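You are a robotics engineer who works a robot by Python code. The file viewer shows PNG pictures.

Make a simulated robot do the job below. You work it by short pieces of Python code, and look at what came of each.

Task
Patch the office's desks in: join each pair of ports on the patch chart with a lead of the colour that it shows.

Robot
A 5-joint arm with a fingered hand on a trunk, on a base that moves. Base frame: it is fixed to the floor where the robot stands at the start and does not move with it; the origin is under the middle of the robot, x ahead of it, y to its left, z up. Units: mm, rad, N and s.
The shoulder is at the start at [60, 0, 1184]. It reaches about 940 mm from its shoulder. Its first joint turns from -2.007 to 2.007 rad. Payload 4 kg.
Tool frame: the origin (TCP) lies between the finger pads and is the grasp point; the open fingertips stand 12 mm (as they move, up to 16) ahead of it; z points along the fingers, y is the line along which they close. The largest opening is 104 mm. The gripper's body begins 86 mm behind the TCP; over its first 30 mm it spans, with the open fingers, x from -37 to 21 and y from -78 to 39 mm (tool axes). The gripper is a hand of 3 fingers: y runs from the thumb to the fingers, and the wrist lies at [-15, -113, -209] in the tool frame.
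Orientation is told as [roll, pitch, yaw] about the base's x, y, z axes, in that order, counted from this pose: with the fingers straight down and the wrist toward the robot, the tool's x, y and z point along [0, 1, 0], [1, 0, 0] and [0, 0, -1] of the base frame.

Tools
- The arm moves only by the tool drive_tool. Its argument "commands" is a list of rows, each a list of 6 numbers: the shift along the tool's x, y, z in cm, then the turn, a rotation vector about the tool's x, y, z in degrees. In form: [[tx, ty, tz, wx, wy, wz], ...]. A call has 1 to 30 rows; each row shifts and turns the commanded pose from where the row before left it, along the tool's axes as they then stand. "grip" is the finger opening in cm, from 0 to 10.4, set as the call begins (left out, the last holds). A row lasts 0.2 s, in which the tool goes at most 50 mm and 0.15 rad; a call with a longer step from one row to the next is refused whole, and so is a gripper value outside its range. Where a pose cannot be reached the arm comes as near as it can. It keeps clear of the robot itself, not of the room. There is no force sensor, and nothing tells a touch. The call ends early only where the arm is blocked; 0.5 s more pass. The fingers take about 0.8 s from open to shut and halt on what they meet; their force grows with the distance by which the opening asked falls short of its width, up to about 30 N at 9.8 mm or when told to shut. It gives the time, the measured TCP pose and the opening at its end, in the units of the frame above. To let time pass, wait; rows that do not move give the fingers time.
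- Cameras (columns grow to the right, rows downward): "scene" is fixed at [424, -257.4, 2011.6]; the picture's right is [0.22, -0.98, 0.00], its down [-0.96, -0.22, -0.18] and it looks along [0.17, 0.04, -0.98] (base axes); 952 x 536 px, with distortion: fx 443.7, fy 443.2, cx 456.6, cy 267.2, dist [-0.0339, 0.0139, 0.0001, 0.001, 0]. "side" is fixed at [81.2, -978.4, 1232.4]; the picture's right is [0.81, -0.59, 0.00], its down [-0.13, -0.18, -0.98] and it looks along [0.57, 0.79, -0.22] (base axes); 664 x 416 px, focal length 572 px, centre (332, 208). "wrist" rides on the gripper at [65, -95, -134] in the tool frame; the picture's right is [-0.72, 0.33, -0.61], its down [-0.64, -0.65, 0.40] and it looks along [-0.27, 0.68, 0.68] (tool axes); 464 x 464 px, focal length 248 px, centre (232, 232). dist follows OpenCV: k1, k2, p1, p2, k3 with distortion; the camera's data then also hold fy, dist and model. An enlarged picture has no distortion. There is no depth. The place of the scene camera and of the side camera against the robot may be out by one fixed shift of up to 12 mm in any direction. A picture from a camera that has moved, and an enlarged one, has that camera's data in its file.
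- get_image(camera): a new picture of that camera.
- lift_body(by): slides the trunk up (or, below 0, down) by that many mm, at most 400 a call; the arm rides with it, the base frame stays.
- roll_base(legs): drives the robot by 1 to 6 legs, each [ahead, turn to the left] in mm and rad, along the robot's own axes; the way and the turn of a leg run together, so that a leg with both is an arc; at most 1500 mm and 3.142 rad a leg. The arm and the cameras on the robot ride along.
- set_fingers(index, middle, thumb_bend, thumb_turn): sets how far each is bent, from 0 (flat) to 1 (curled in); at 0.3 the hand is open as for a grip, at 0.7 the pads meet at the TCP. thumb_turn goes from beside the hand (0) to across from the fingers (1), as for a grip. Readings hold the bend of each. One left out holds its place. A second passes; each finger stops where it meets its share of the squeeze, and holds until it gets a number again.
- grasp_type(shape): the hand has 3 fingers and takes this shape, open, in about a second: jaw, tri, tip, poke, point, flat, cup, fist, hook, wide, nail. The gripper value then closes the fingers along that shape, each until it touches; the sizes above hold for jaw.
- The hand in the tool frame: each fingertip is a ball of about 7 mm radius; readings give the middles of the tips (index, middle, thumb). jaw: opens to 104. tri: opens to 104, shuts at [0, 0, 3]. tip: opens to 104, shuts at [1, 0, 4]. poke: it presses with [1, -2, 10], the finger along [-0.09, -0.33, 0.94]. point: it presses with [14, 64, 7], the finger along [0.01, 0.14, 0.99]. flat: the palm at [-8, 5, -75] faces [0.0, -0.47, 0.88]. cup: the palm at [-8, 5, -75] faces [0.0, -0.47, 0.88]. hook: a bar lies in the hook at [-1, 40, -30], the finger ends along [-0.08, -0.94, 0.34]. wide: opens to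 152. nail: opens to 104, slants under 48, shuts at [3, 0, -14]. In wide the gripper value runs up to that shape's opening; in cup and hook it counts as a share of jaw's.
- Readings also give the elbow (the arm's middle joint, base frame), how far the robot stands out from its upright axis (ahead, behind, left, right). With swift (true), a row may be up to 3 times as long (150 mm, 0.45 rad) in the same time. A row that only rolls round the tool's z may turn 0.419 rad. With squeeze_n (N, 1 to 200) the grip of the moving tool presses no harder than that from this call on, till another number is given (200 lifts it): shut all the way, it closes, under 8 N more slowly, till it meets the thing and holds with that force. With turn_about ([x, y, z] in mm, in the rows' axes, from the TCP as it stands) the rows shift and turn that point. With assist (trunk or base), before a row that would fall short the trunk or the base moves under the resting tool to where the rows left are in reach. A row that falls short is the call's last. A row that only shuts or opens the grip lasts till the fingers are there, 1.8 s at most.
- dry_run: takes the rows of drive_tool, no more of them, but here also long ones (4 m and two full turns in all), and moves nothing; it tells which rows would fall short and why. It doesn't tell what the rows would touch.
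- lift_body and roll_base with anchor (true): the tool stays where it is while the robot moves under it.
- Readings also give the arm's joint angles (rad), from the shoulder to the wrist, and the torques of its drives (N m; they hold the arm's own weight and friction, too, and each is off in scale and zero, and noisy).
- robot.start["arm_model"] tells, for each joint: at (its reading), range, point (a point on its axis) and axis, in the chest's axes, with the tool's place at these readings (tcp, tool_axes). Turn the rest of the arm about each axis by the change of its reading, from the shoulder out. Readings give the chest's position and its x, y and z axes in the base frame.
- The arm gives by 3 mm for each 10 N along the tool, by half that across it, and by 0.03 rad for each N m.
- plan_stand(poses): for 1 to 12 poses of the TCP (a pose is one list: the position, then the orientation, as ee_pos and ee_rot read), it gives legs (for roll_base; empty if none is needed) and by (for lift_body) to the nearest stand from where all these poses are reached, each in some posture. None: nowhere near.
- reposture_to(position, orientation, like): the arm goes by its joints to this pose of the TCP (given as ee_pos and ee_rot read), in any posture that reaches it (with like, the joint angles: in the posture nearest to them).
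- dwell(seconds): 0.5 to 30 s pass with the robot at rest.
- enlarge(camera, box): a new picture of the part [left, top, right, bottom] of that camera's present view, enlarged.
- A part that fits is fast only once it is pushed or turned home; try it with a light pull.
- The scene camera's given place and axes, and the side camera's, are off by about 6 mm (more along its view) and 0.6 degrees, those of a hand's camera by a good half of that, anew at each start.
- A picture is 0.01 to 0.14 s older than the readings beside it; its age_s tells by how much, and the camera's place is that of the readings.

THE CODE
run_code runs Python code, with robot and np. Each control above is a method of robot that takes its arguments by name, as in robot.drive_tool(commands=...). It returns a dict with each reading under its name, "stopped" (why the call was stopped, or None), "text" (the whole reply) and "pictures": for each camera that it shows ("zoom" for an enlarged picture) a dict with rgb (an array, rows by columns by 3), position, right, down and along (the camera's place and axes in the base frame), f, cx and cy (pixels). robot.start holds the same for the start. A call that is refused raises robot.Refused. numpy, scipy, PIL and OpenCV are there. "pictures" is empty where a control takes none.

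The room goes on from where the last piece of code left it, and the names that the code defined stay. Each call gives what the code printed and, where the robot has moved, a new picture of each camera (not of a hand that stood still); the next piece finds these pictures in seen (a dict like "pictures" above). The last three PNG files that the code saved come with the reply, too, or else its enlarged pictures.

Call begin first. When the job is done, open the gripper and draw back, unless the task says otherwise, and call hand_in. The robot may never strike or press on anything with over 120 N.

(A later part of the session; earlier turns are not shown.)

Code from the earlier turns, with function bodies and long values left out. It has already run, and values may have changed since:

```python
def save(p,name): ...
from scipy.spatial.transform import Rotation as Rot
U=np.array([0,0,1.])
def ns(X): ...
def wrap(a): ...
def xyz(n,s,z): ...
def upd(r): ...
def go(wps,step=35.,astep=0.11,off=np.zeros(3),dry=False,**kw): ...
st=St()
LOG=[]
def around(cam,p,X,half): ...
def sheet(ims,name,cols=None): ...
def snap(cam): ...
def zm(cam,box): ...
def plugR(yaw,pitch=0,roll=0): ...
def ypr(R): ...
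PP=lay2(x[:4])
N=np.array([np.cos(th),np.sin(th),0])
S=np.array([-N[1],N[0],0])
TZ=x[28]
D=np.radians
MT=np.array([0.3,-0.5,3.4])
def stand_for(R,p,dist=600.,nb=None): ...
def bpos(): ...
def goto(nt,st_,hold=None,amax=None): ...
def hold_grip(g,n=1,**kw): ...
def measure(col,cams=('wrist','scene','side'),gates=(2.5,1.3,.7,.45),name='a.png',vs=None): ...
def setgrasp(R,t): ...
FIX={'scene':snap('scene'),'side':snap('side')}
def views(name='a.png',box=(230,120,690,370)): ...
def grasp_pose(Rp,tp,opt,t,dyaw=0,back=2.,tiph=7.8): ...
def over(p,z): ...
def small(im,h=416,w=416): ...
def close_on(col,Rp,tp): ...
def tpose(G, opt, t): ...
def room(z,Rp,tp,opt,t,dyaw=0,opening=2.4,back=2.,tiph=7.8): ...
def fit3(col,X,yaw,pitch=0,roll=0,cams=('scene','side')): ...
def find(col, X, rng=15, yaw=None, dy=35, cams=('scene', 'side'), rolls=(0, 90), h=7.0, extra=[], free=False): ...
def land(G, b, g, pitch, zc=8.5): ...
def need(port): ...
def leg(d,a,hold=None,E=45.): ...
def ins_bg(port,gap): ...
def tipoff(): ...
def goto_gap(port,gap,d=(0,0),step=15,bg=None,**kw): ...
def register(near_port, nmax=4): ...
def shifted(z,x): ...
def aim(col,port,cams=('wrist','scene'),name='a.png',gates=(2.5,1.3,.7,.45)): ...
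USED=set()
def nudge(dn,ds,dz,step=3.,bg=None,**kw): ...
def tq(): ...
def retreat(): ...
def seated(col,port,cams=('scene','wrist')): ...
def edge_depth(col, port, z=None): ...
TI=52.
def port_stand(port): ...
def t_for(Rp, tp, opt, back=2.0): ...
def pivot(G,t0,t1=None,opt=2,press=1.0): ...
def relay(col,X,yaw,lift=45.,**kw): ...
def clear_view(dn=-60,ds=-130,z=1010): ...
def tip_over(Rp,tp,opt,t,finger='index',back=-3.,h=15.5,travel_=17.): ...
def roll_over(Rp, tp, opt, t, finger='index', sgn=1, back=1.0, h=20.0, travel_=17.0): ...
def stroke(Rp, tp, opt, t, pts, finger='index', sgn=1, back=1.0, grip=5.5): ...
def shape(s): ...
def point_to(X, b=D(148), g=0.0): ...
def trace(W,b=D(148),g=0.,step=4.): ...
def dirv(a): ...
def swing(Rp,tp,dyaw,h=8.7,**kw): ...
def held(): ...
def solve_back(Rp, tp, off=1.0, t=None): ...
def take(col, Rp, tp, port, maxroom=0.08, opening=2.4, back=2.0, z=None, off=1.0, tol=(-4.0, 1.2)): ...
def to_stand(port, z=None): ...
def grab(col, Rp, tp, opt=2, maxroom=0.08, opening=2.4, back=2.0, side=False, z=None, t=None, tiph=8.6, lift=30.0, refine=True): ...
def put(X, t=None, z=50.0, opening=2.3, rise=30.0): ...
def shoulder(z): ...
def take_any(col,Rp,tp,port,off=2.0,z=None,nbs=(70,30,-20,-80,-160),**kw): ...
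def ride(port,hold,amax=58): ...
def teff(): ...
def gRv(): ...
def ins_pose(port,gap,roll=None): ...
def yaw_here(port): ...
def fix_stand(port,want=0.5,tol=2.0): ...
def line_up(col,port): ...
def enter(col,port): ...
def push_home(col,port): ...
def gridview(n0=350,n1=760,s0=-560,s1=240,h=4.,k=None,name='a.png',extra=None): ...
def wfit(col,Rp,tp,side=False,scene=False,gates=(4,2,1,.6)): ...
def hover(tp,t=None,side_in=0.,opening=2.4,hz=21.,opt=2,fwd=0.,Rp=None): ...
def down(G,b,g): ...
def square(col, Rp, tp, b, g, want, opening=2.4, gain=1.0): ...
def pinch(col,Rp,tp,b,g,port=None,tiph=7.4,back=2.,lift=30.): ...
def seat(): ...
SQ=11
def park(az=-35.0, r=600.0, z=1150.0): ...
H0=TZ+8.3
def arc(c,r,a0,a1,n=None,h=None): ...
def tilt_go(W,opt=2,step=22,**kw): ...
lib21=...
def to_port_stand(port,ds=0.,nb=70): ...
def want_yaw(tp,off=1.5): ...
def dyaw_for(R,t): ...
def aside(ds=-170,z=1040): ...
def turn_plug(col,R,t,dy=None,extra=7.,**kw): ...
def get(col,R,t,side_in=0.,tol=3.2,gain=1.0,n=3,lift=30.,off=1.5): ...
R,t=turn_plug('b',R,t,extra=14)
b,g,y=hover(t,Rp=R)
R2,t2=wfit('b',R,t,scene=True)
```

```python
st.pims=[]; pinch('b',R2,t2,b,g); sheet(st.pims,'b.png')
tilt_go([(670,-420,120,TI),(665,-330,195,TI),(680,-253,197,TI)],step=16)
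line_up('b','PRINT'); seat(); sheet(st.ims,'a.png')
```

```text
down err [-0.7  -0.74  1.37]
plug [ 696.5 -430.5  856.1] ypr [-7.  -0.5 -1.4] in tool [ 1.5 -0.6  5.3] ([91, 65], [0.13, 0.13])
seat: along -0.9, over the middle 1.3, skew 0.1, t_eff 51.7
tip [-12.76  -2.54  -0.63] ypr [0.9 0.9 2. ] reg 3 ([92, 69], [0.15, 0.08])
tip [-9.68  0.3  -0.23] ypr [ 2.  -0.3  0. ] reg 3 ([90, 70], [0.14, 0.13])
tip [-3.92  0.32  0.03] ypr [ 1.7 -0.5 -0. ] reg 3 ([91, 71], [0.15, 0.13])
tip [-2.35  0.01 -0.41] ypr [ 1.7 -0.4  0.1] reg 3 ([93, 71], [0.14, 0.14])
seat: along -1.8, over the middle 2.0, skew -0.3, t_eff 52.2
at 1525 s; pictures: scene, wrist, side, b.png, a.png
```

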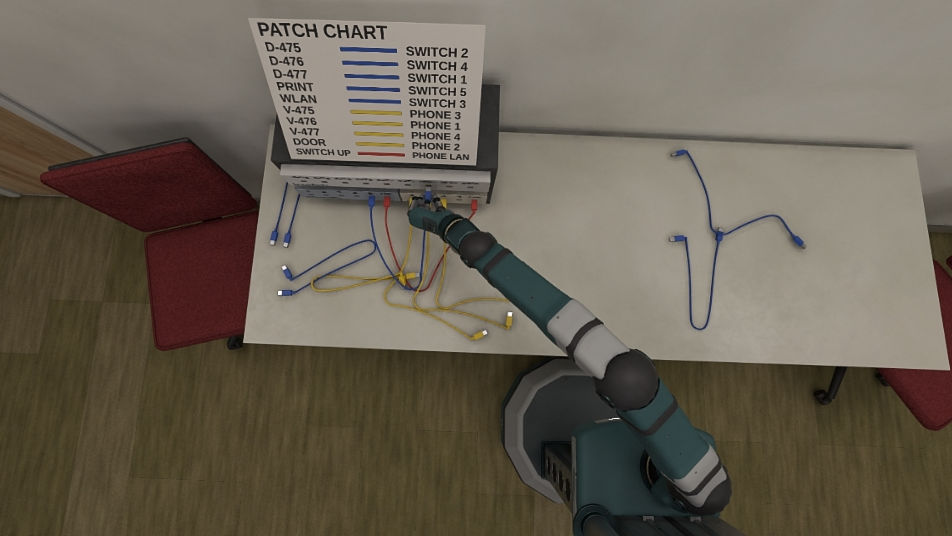

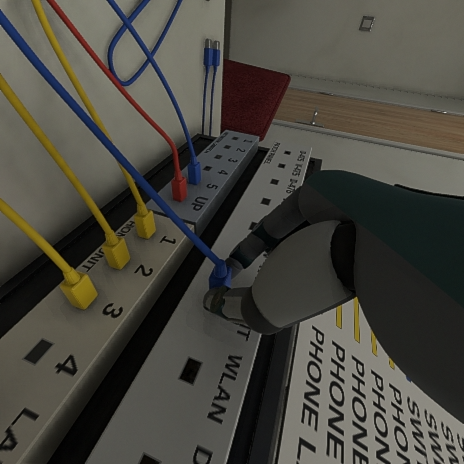

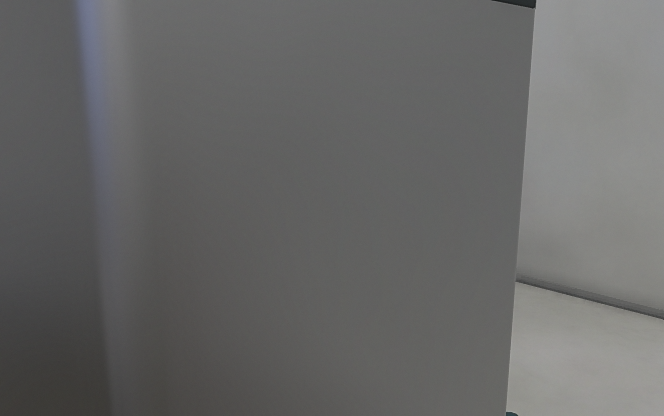

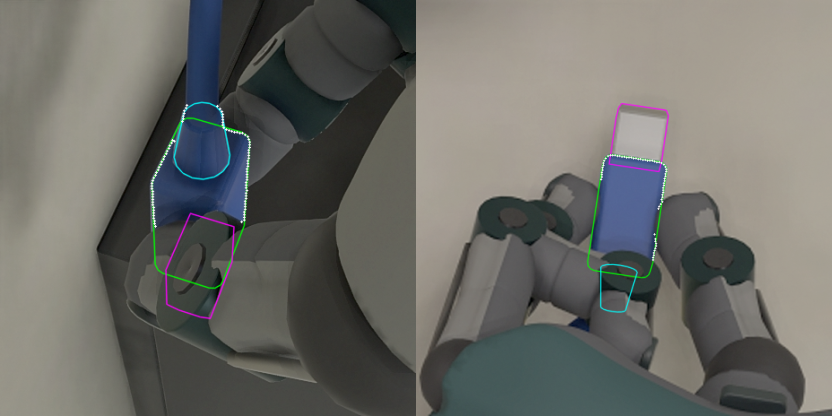

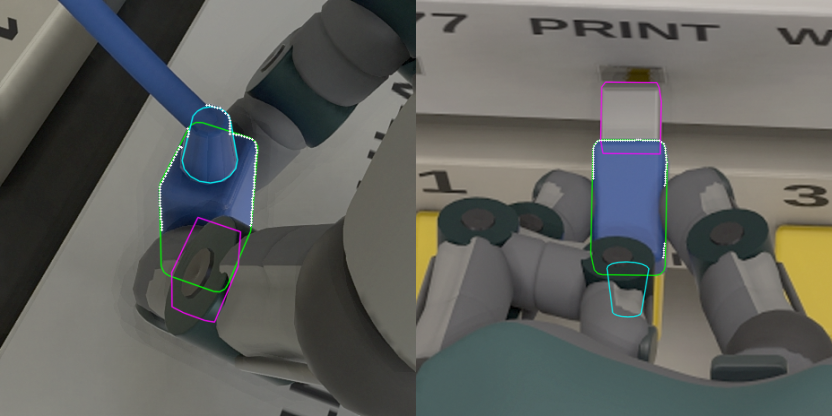

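```python
enter('b','PRINT'); push_home('b','PRINT'); print('S5 edge',edge_depth('b','S5')[0])
park(-15,z=1150); o=gridview(330,850,-620,240,name='b.png')
```

```text
tip [ 3.41 -0.06 -0.22] ypr [ 1.4 -0.4  0.2] reg 3 ([93, 66], [0.13, 0.08])
 J1 1.6
tip [  4.93   0.75 -13.98] ypr [ 5.  20.8 -1.6] reg 3 ([49, 66], [0.27, 0.11])
 J1 3.0 edge -9.4
tip [ 8.48  0.65 -6.73] ypr [ 0.3 12.1  2.9] reg 3 ([40, 60], [0.23, 0.09])
 J1 6.2 edge -5.1
tip [11.53 -0.05 -0.11] ypr [-1.8  2.1  1.3] reg 4 ([96, 55], [0.13, 0.1])
 J1 8.0 edge -1.6
tip [13.29 -0.04 -0.11] ypr [-0.9  3.1  1.6] reg 4 ([94, 53], [0.13, 0.1])
 J1 10.6 edge 0.3
 pull J1 0.2 edge 0.2
PRINT edge after release 0.1
S5 edge -5.684341886080802e-14
at 1543 s; pictures: scene, wrist, side, a.png, b.png
```

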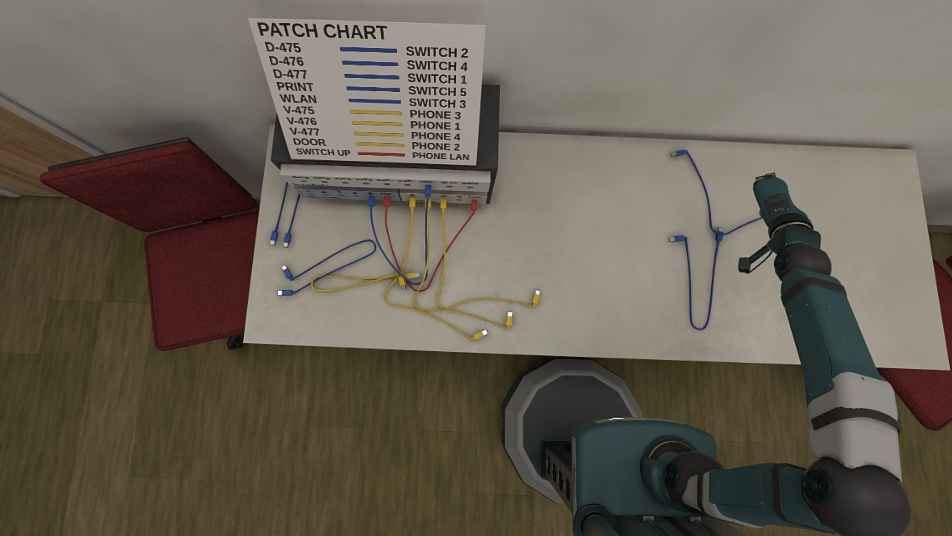

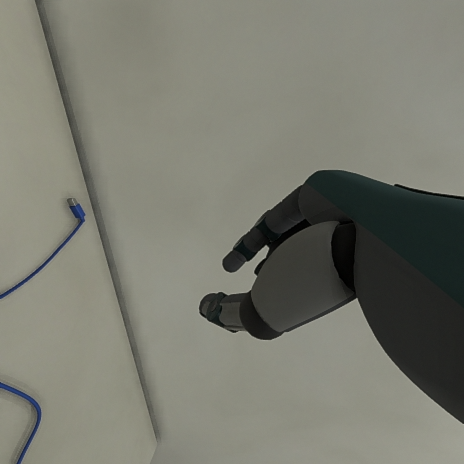

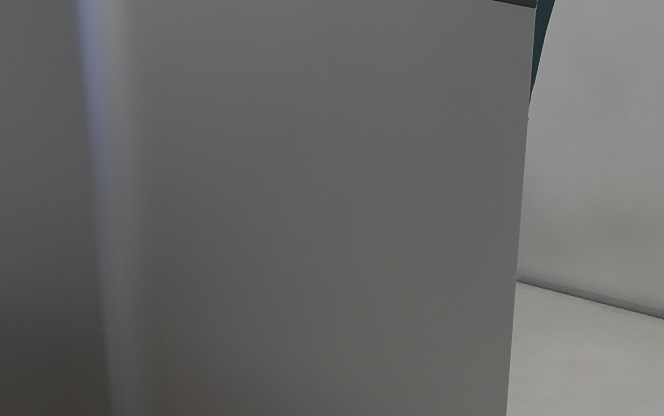

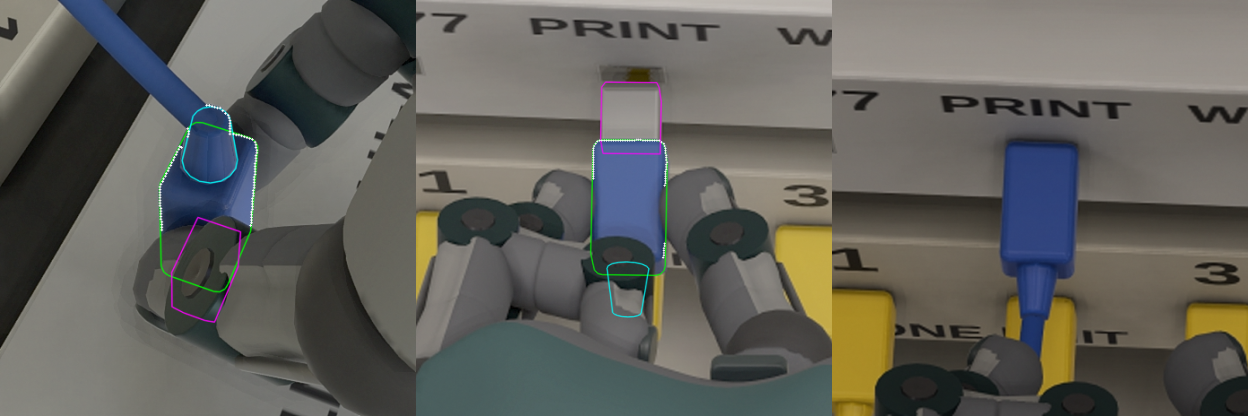

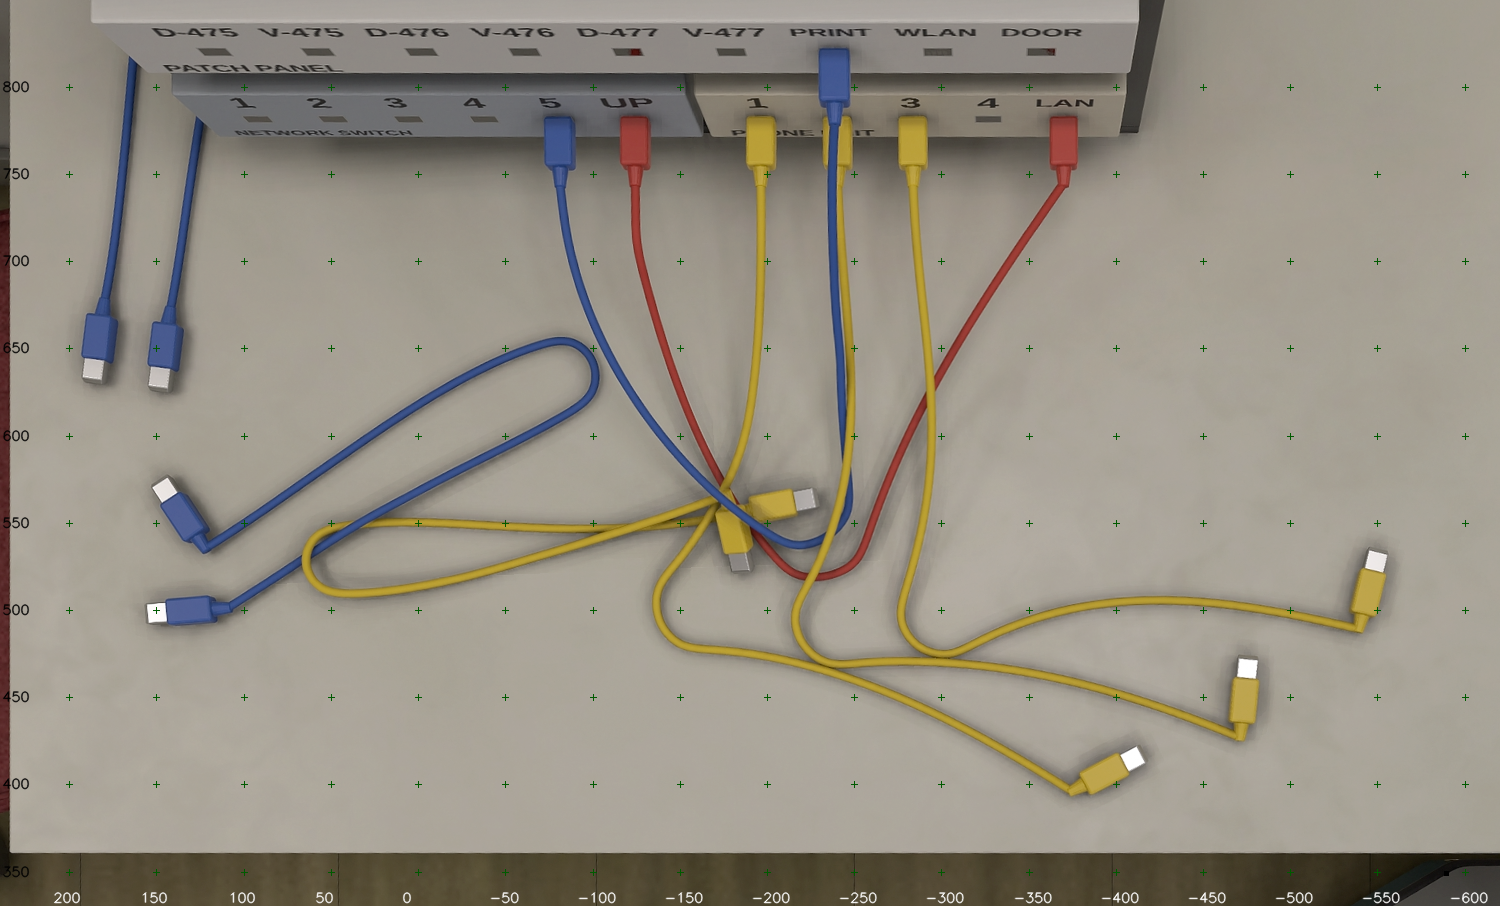

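```python
lib22='''
def aim_in(col,port):
    # the plug is in the port: start the fit from the port's axis, and distrust fits that leave it
    ed=edge_depth(col,port)[0]; Rp=min([plugR(0,0,r) for r in (0,np.pi)],key=lambda Rp:Rot.from_matrix(Rp.T@st.R@st.gR).magnitude())
    ok=-13<ed<1.5; t0=PP[port]+N*(ed-12.7) if ok else st.p+st.R@st.gt
    setgrasp(Rp,t0); e,a=aim(col,port,name=None,gates=(2,1.2,.7,.45))
    if abs(e[2])>2.2 or abs(a[1])>7.5 or abs(e[1])>1.8 or st.q_[0][0]<60:
        print(' fit distrusted'); setgrasp(Rp,t0); st.plug=(Rp,t0); e=np.array([ed+13.3,0,0]); a=np.zeros(3)
    return e,a,ed
def push_home(col,port):
    e=st.e; q0=st.q0
    for i in range(7):
        c=np.clip(ns(st.plug[1]-PP[port]),-1.3,1.3); first=i==0
        nudge(min(5.5,15.6-e[0]),-0.8*(c[1]+0.2)-(0.4 if first else 0),-0.6*(c[2]-0.1),step=1.5,**(dict(grip=0,squeeze_n=16) if first else {})); d0=e[0]
        e,a,ed=aim_in(col,port); st.e=e; f=tq()[0]-q0; print(' J1 %.1f edge %.1f'%(f,ed))
        if ed>-0.25 and e[0]>12.3: break
        if f>12 or (e[0]-d0<0.4 and f>9): sheet(st.i0+st.ims,'a.png',2); raise RuntimeError('stuck')
    else: raise RuntimeError('not home')
    nudge(0.8,0,0); f=tq()[0]-q0; nudge(-(f*0.8+3.6),0.8,0,step=1.5); print(' pull J1 %.1f edge %.1f'%(tq()[0]-q0,edge_depth(col,port)[0]))
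    nudge(1.6,0,0); hold_grip(2.2,2,squeeze_n=SQ); retreat(); st.holding=False; USED.add(port)
    z=around('scene',FIX['scene'],PP[port]-N*12,20); print(port,'edge after release %.1f'%edge_depth(col,port,z)[0]); sheet(st.i0+[small(z)],'a.png')
'''
exec(lib22)
R,t=find('b',xyz(500,131,TZ+6),rng=10,yaw=93,dy=15,cams=('scene',),rolls=(0,))
Rg,G=grasp_pose(R,t,1,48); nb,sb,k=stand_for(Rg,G-Rg@MT,nb=0); print(nb,sb,k)
park(0,z=1120); goto(nb,sb); shoulder(1100); print(bpos(),t_for(R,t,1))
t_,e_=t_for(R,t,1); b,g,y=hover(t,t=t_,opt=1,Rp=R); R2,t2=wfit('b',R,t,scene=True); sheet(st.pims,'a.png')
```

```text
found b [499.95 129.42 825.91] ypr [94.5  -3.8  -6.31] det 0.93 n [168] score 138
0 -442.43884902636216 520.2443269952124
(np.float64(0.7823605983427968), np.float64(-443.505397838509), np.float64(-0.02874327470895688)) (np.float64(48.0), np.float64(0.18941094518853444))
hand yaw 94.8
wfit [500.04 129.36 825.8 ] [94.95 -0.15 -6.61] [0, 91]
at 1563 s; pictures: scene, wrist, side, a.png
```

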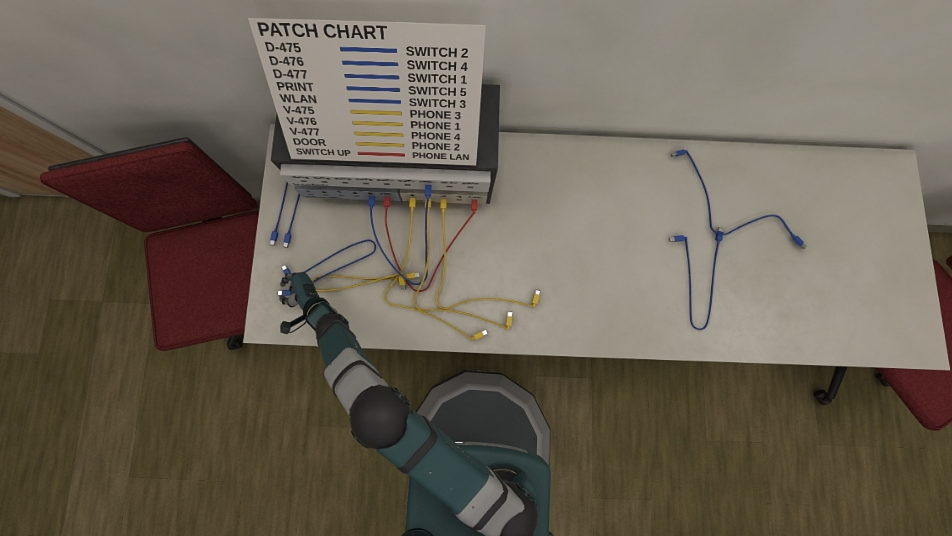

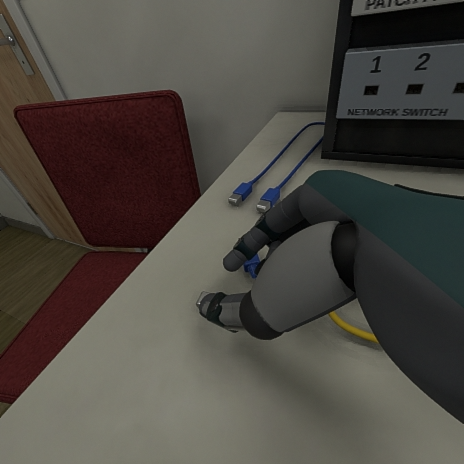

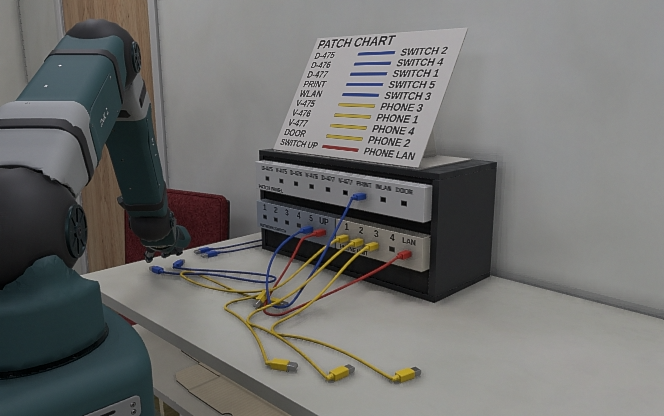

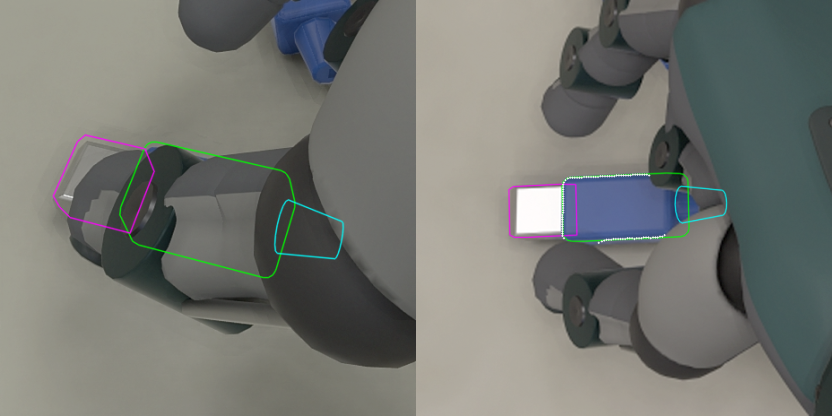

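```python
st.pims=[]; pinch('b',R,t,b,g); sheet(st.pims,'b.png'); st.opt=1; st.t=t_
tilt_go([(515,110,110,66),(545,60,220,88),(570,30,330,103)],opt=1,step=18)
upd(robot.lift_body(by=110.)); print(held())
z=views('a.png',(230,150,520,370)); save(zm('side',(100,150,420,350)),'c.png')
```

```text
down err [-0.7  -0.28  1.55]
plug [496.7 129.6 851.7] ypr [99.4 -0.7  0.3] in tool [-1.8 -2.6  9.7] ([105, 63], [0.13, 0.21])
seat: along -3.1, over the middle 5.7, skew -4.8, t_eff 132.8
True
at 1575 s; pictures: scene, wrist, side, b.png, a.png, c.png
```

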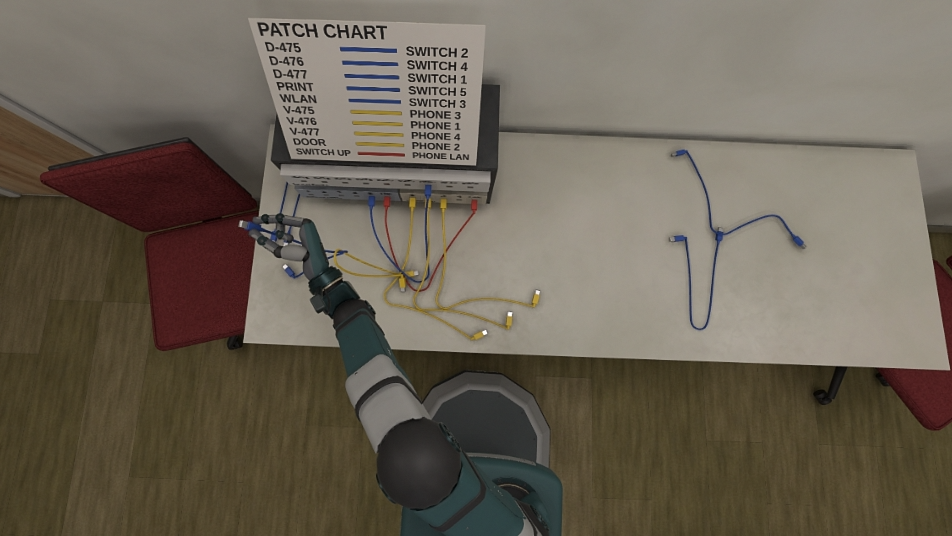

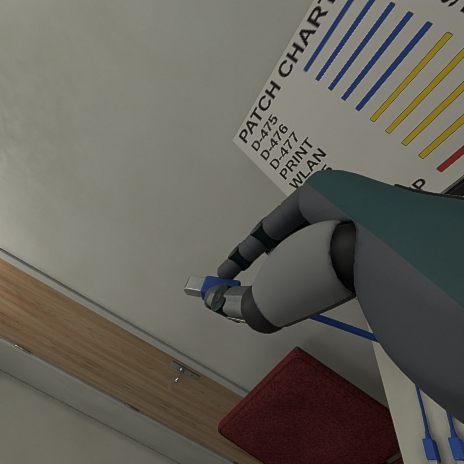

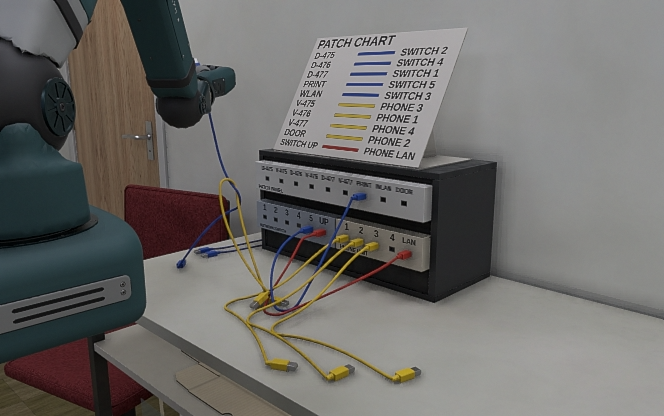

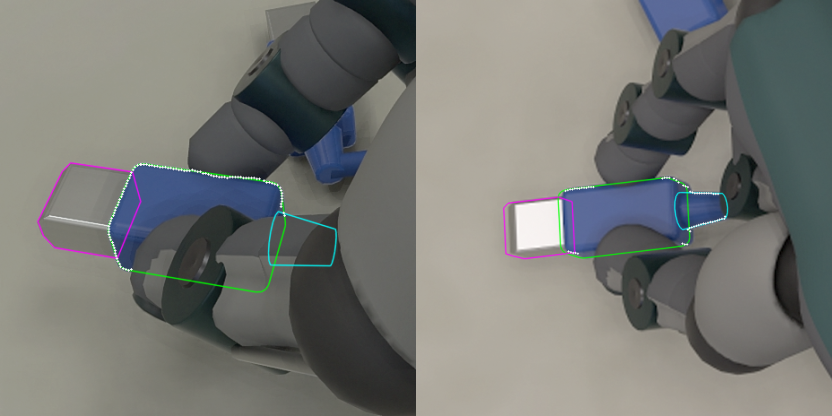

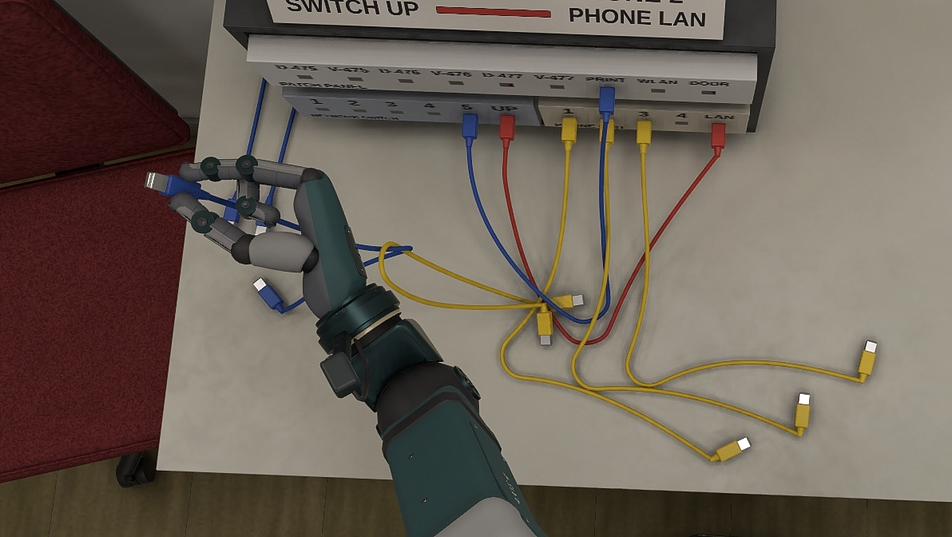

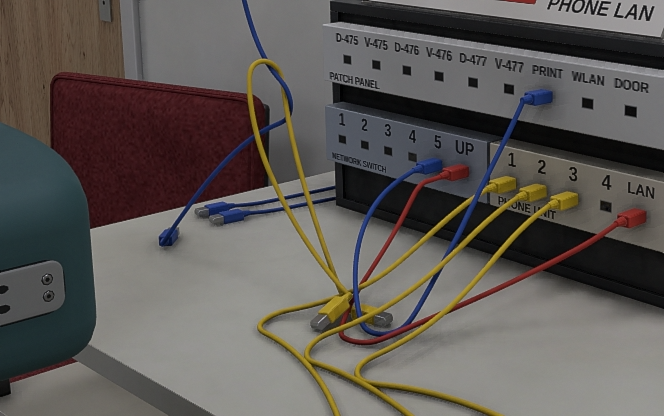

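```python
measure('b',cams=('wrist','scene'),name='b.png'); seat()
tilt_go([(570,75,530,113)],opt=1,step=18)
upd(robot.lift_body(by=110.)); print(held())
z=views('a.png',(230,150,520,370)); save(zm('side',(60,60,480,323)),'c.png')
```

```text
plug [ 568.9   37.2 1257. ] ypr [ 91.  -61.4  -9.5] in tool [-3.8 -2.7  8.1] ([72, 132], [0.23, 0.14])
seat: along 0.4, over the middle 5.9, skew -6.1, t_eff 139.0
False
at 1579 s; pictures: scene, wrist, side, b.png, a.png, c.png
```

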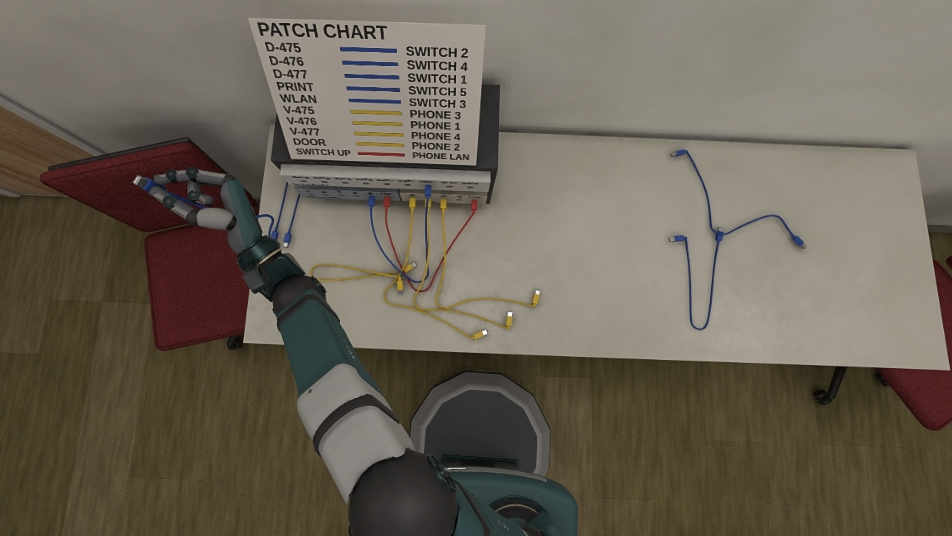

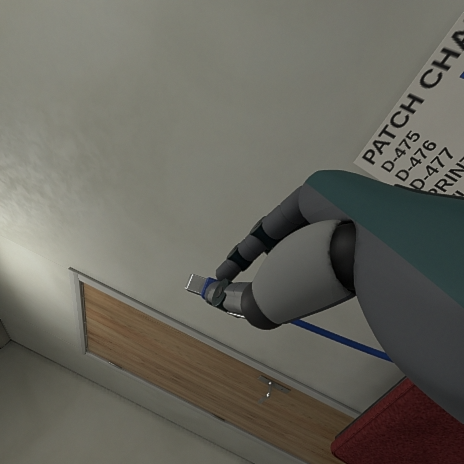

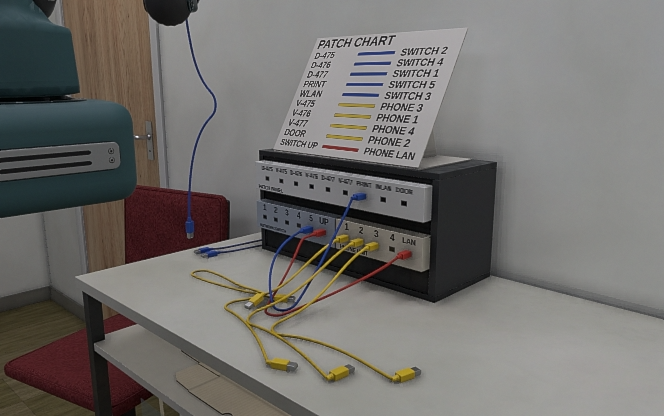

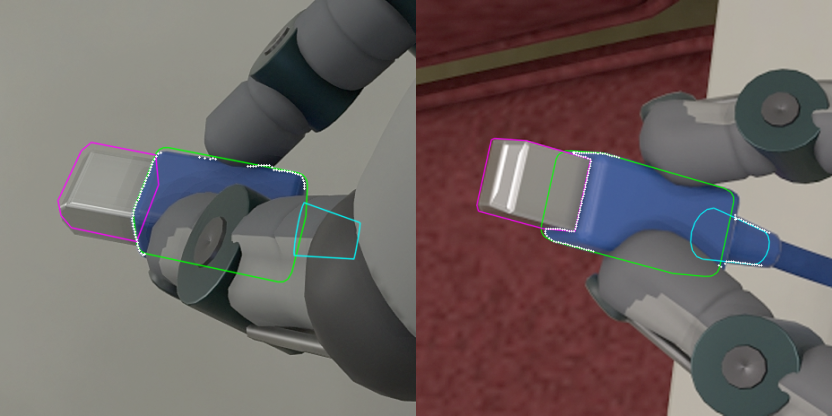

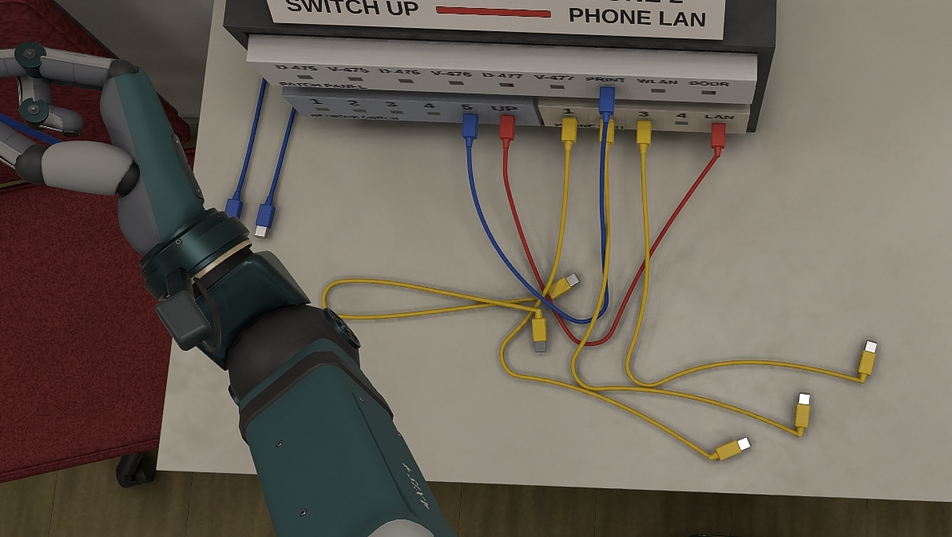

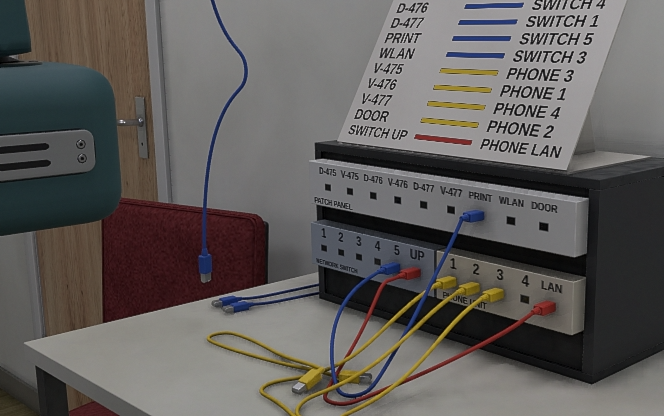

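```python
print(st.tips, [ (l['time_s'],np.round(np.array(l['fingertips'])[[0,2]],1).tolist()) for l in LOG[-5:]])
a1=around('wrist',snap('wrist'),st.p,45); a2=around('scene',FIX['scene'],st.p,45); sheet([small(a1),small(a2)],'b.png')
```

```text
[[  1.9   6.2   3.2]
 [ -7.6  -2.2 -57.4]
 [  0.5 -10.4   1.7]] [(1567.8, [[1.5, 9.2, 3.6], [-0.9, -12.3, 3.5]]), (1573.2, [[0.4, 8.5, 5.0], [0.7, -12.8, 2.9]]), (1575.1, [[0.4, 8.5, 5.0], [0.4, -12.4, 3.1]]), (1577.1, [[0.4, 8.5, 5.0], [2.6, -12.5, 2.9]]), (1579.0, [[1.9, 6.2, 3.2], [0.5, -10.4, 1.7]])]
at 1581 s; pictures: b.png
```

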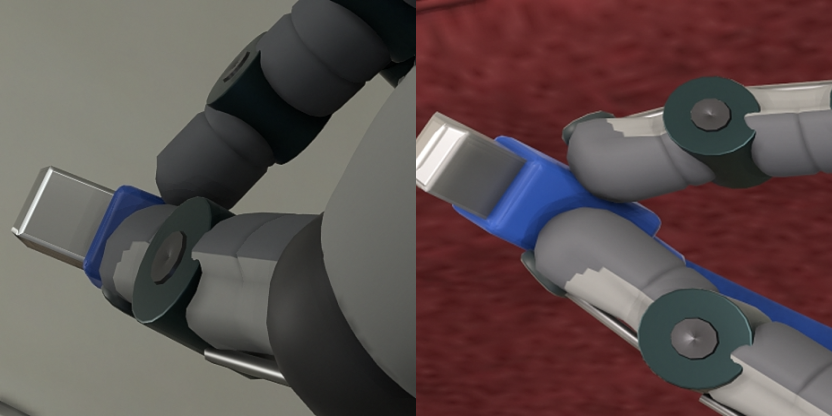

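```python
tilt_go([(590,45,480,110),(545,30,300,100),(485,85,150,76),(460,135,40,52)],opt=1,step=40)
print(st.tips[[0,2]]); 
M=st.p+st.R@MT; go([(over(M+6*S,TZ+13),None,None)],off=MT,step=8)
hold_grip(2.6,2); go([(st.p+U*40,None,None)],step=10); st.holding=False
park(0,z=1150); o=gridview(330,800,-400,240,name='a.png')
```

```text
[[  2.4   4.7   2.8]
 [  1.9 -10.1   3.5]]
at 1600 s; pictures: scene, wrist, side, a.png
```

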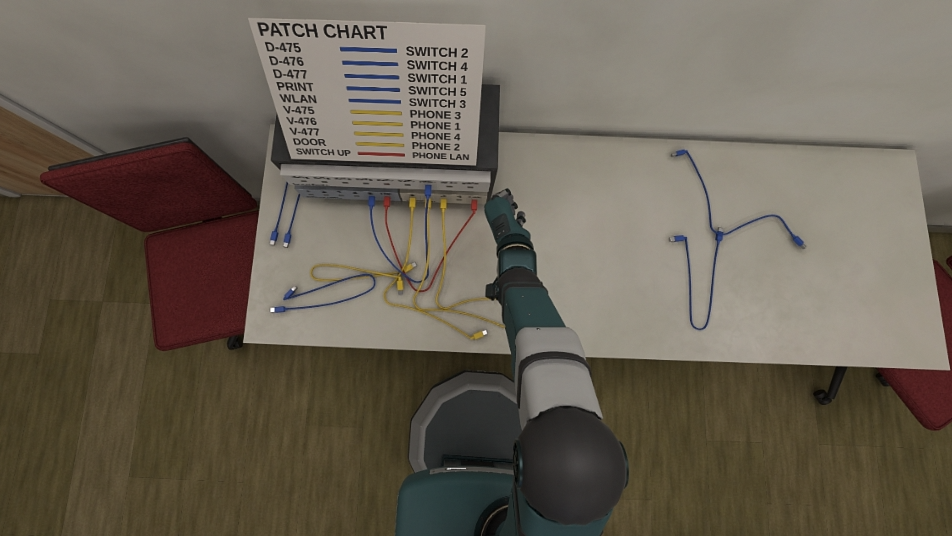

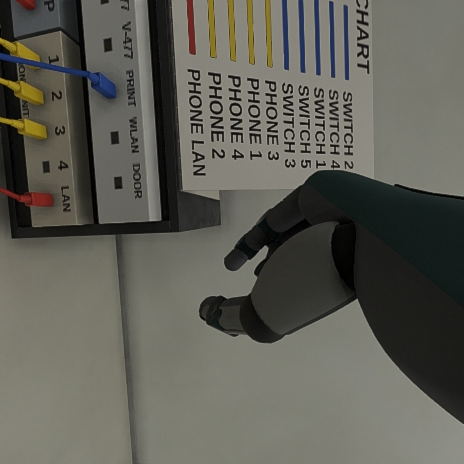

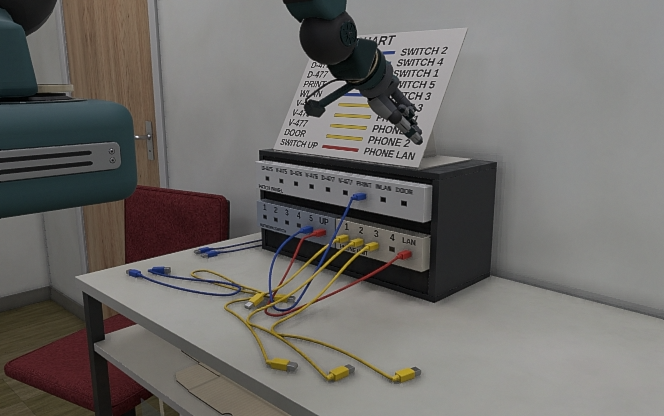

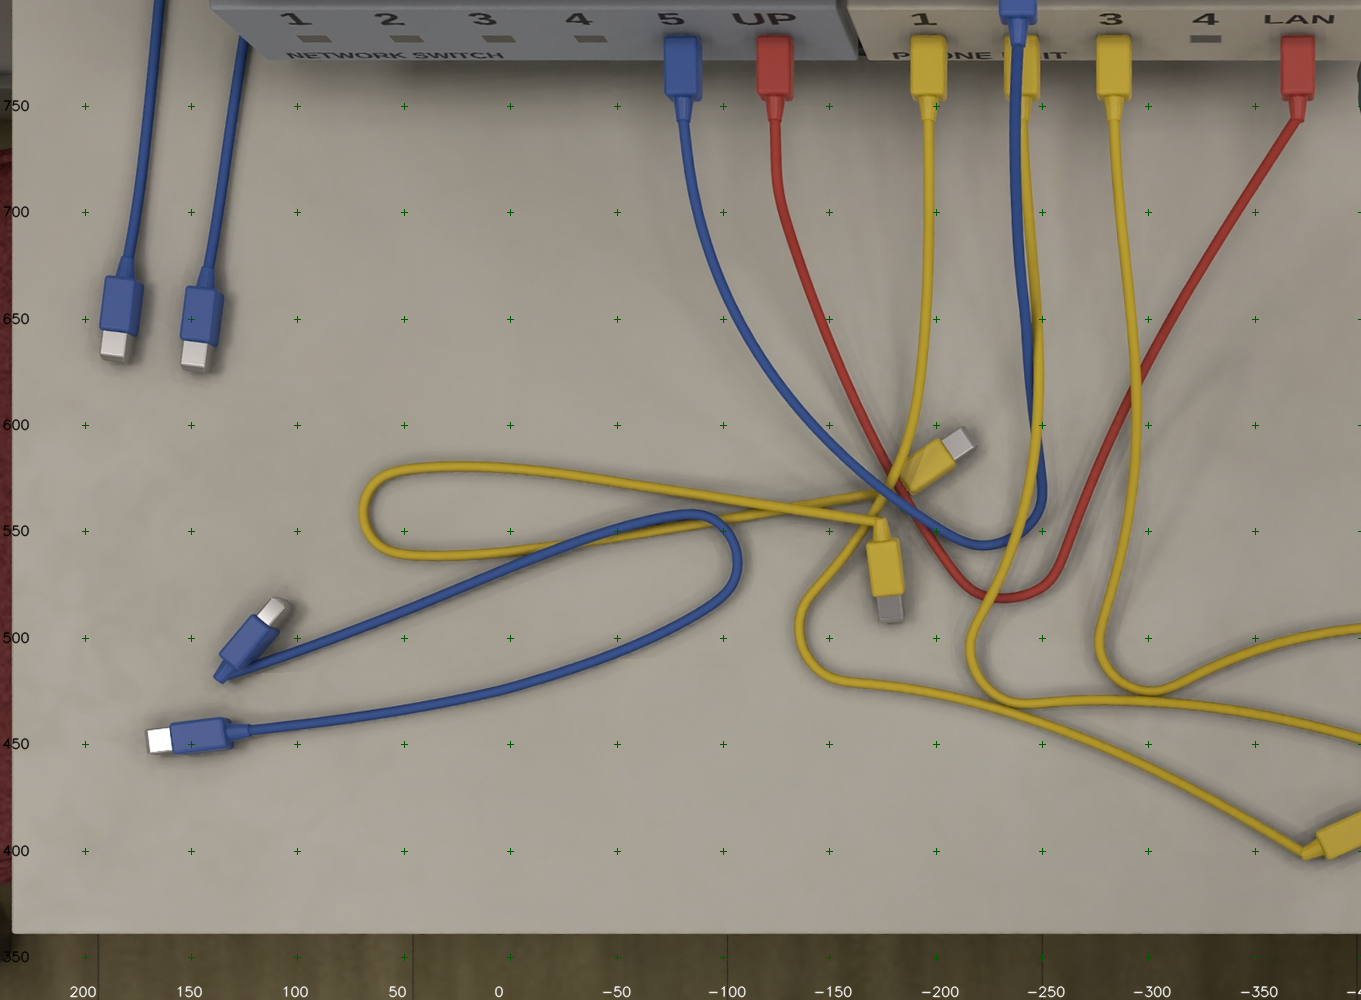

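```python
shoulder(1120)
R,t=find('b',xyz(454,146,TZ+6),rng=10,yaw=95,dy=15,cams=('scene','side'),rolls=(0,90))
Rg,G=grasp_pose(R,t,1,47); nb,sb,k=stand_for(Rg,G-Rg@MT,nb=-30); print(nb,sb,k)
goto(nb,sb); print(bpos(),t_for(R,t,1)); t_,e_=t_for(R,t,1); t_=min(t_,48)
b,g,y=hover(t,t=t_,opt=1,Rp=R); R2,t2=wfit('b',R,t,scene=True); print(ns(st.p+st.R@MT))
pinch('b',R,t,b,g,tiph=6.8); sheet(st.pims[-4:],'a.png'); st.opt=1; st.t=t_; print(st.tips)
```

```text
found b [453.89 144.31 825.85] ypr [96.91  0.1  -0.13] det 0.93 n [158, 142] score 249
-30 -446.69097098481257 527.9950956795077
(np.float64(-28.474370863084516), np.float64(-440.70831646787826), np.float64(-8.687326883105584e-05)) (np.float64(47.0), np.float64(-0.20631782982740673))
hand yaw 96.8
wfit [454.26 144.59 825.1 ] [96.68  2.89 -5.55] [27, 100]
[453.05 145.85 855.8 ]
down err [-0.19 -0.79  2.09]
plug [454.1 144.1 853.8] ypr [99.6  0.2 -3.1] in tool [-0.5 -1.3  8.6] ([111, 85], [0.14, 0.26])
seat: along -2.5, over the middle 3.4, skew -3.0, t_eff 132.8
[[  1.3  10.7   5.7]
 [ -8.2  -4.2 -56.4]
 [ -0.7 -13.1   3.2]]
at 1615 s; pictures: scene, wrist, side, a.png
```

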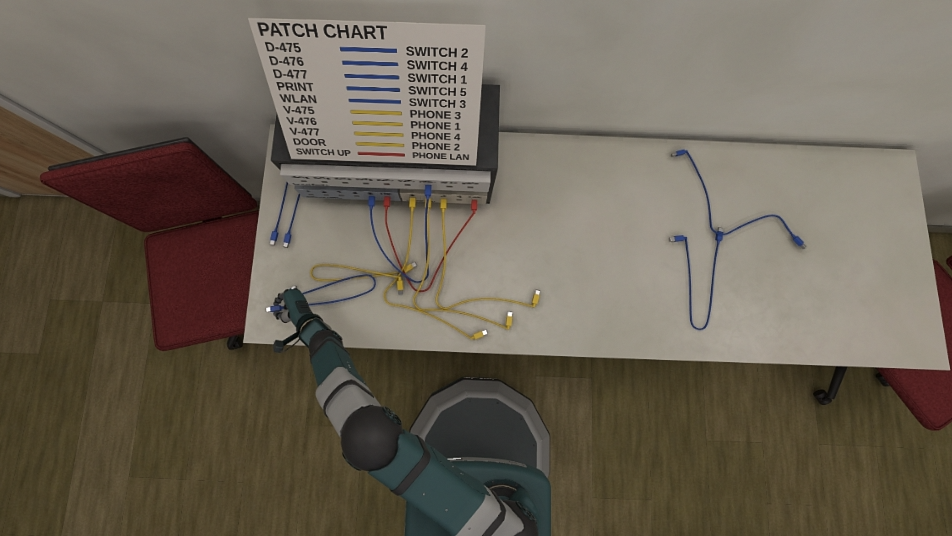

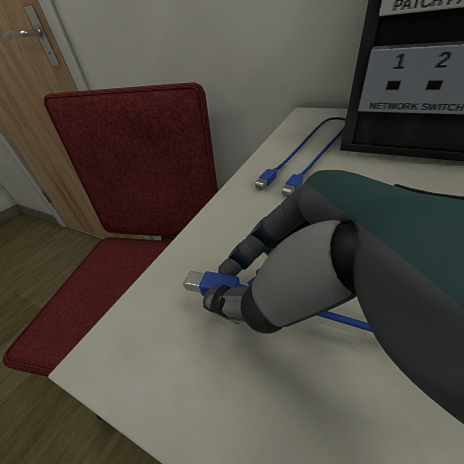

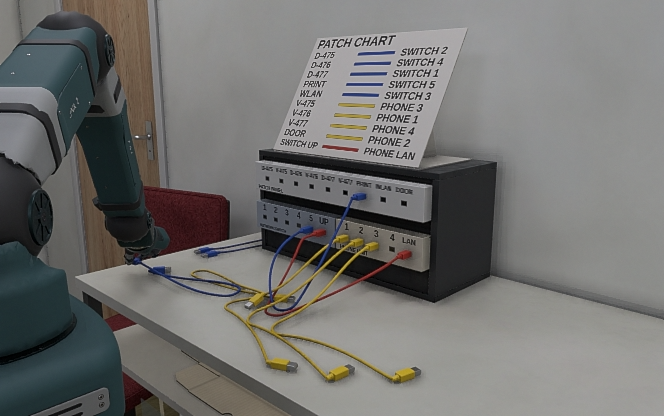

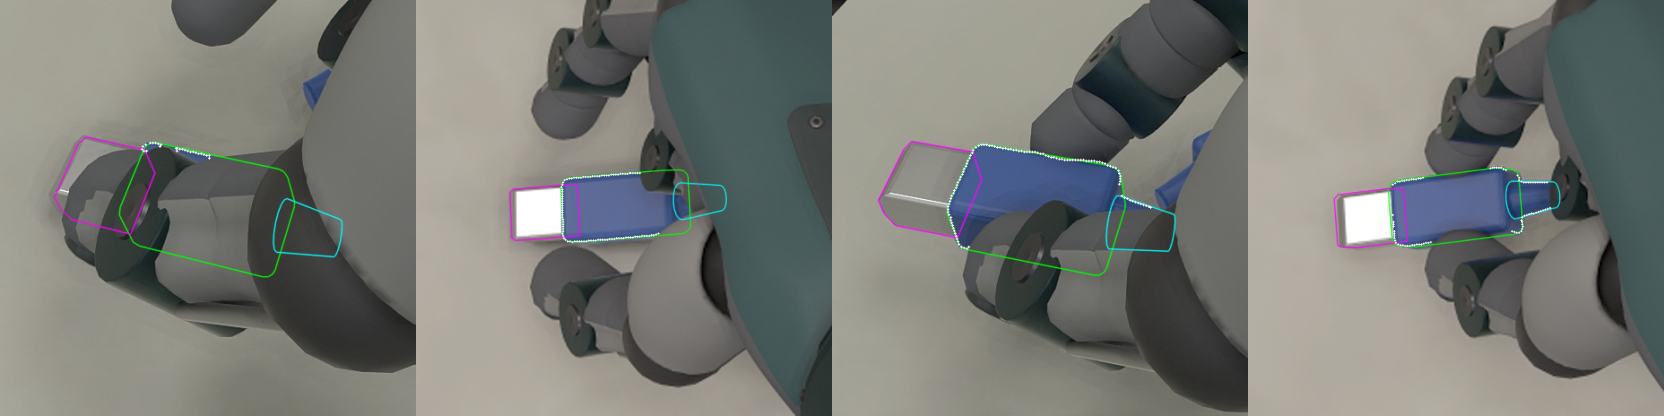

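```python
W=[(480,110,110,66),(520,60,220,88),(560,30,340,103),(560,0,620,113),(545,-150,630,113),(545,-350,630,113),(570,-600,630,113),(630,-795,600,113),(630,-800,470,110),(628,-793,300,100),(690,-770,150,74),(735,-752,40,50)]
tilt_go(W,opt=1,step=32); print(st.tips[[0,2]])
M=st.p+st.R@MT; go([(over(M+6*dirv(D(21)),TZ+11),None,None)],off=MT,step=8)
hold_grip(2.6,2); go([(st.p+U*40,None,None)],step=10); st.holding=False
park(10,z=1150,r=520); z=views('a.png',(470,120,850,334))
```

```text
[[ 2.4  2.5  3.7]
 [-0.5 -8.2  4.6]]
at 1642 s; pictures: scene, wrist, side, a.png
```

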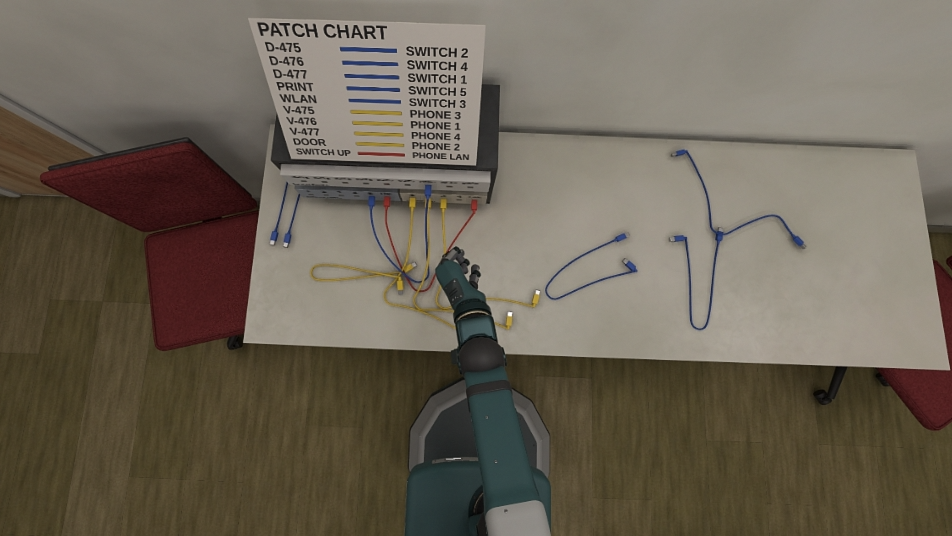

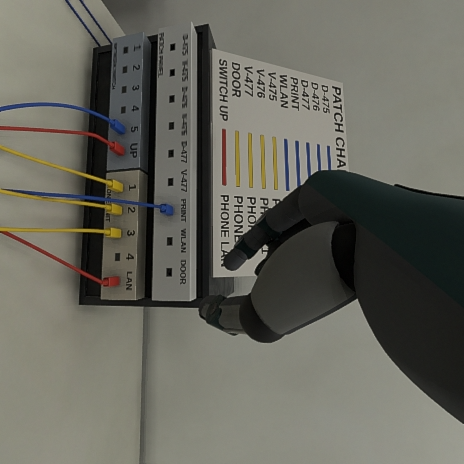

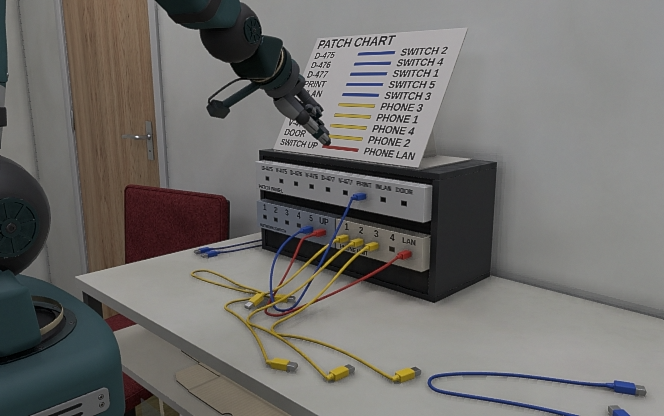

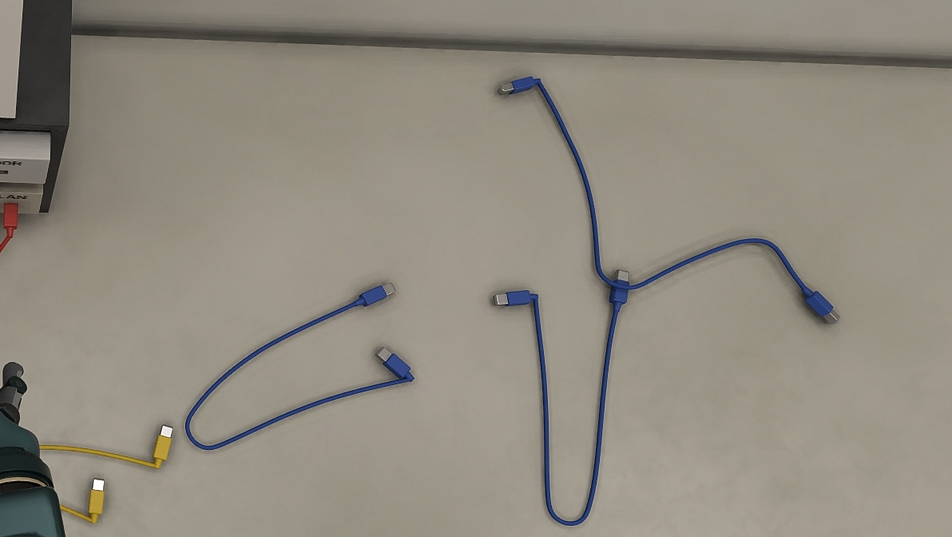

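```python
park(50,z=1050)
trace([xyz(559,48,H0),xyz(552,175,H0),xyz(500,190,H0),xyz(410,185,H0)],b=D(140),step=6)
park(0,z=1150); o=gridview(330,800,-400,240,name='a.png')
```

```text
down err [2.09 0.72 0.53]
at 1673 s; pictures: scene, wrist, side, a.png
```

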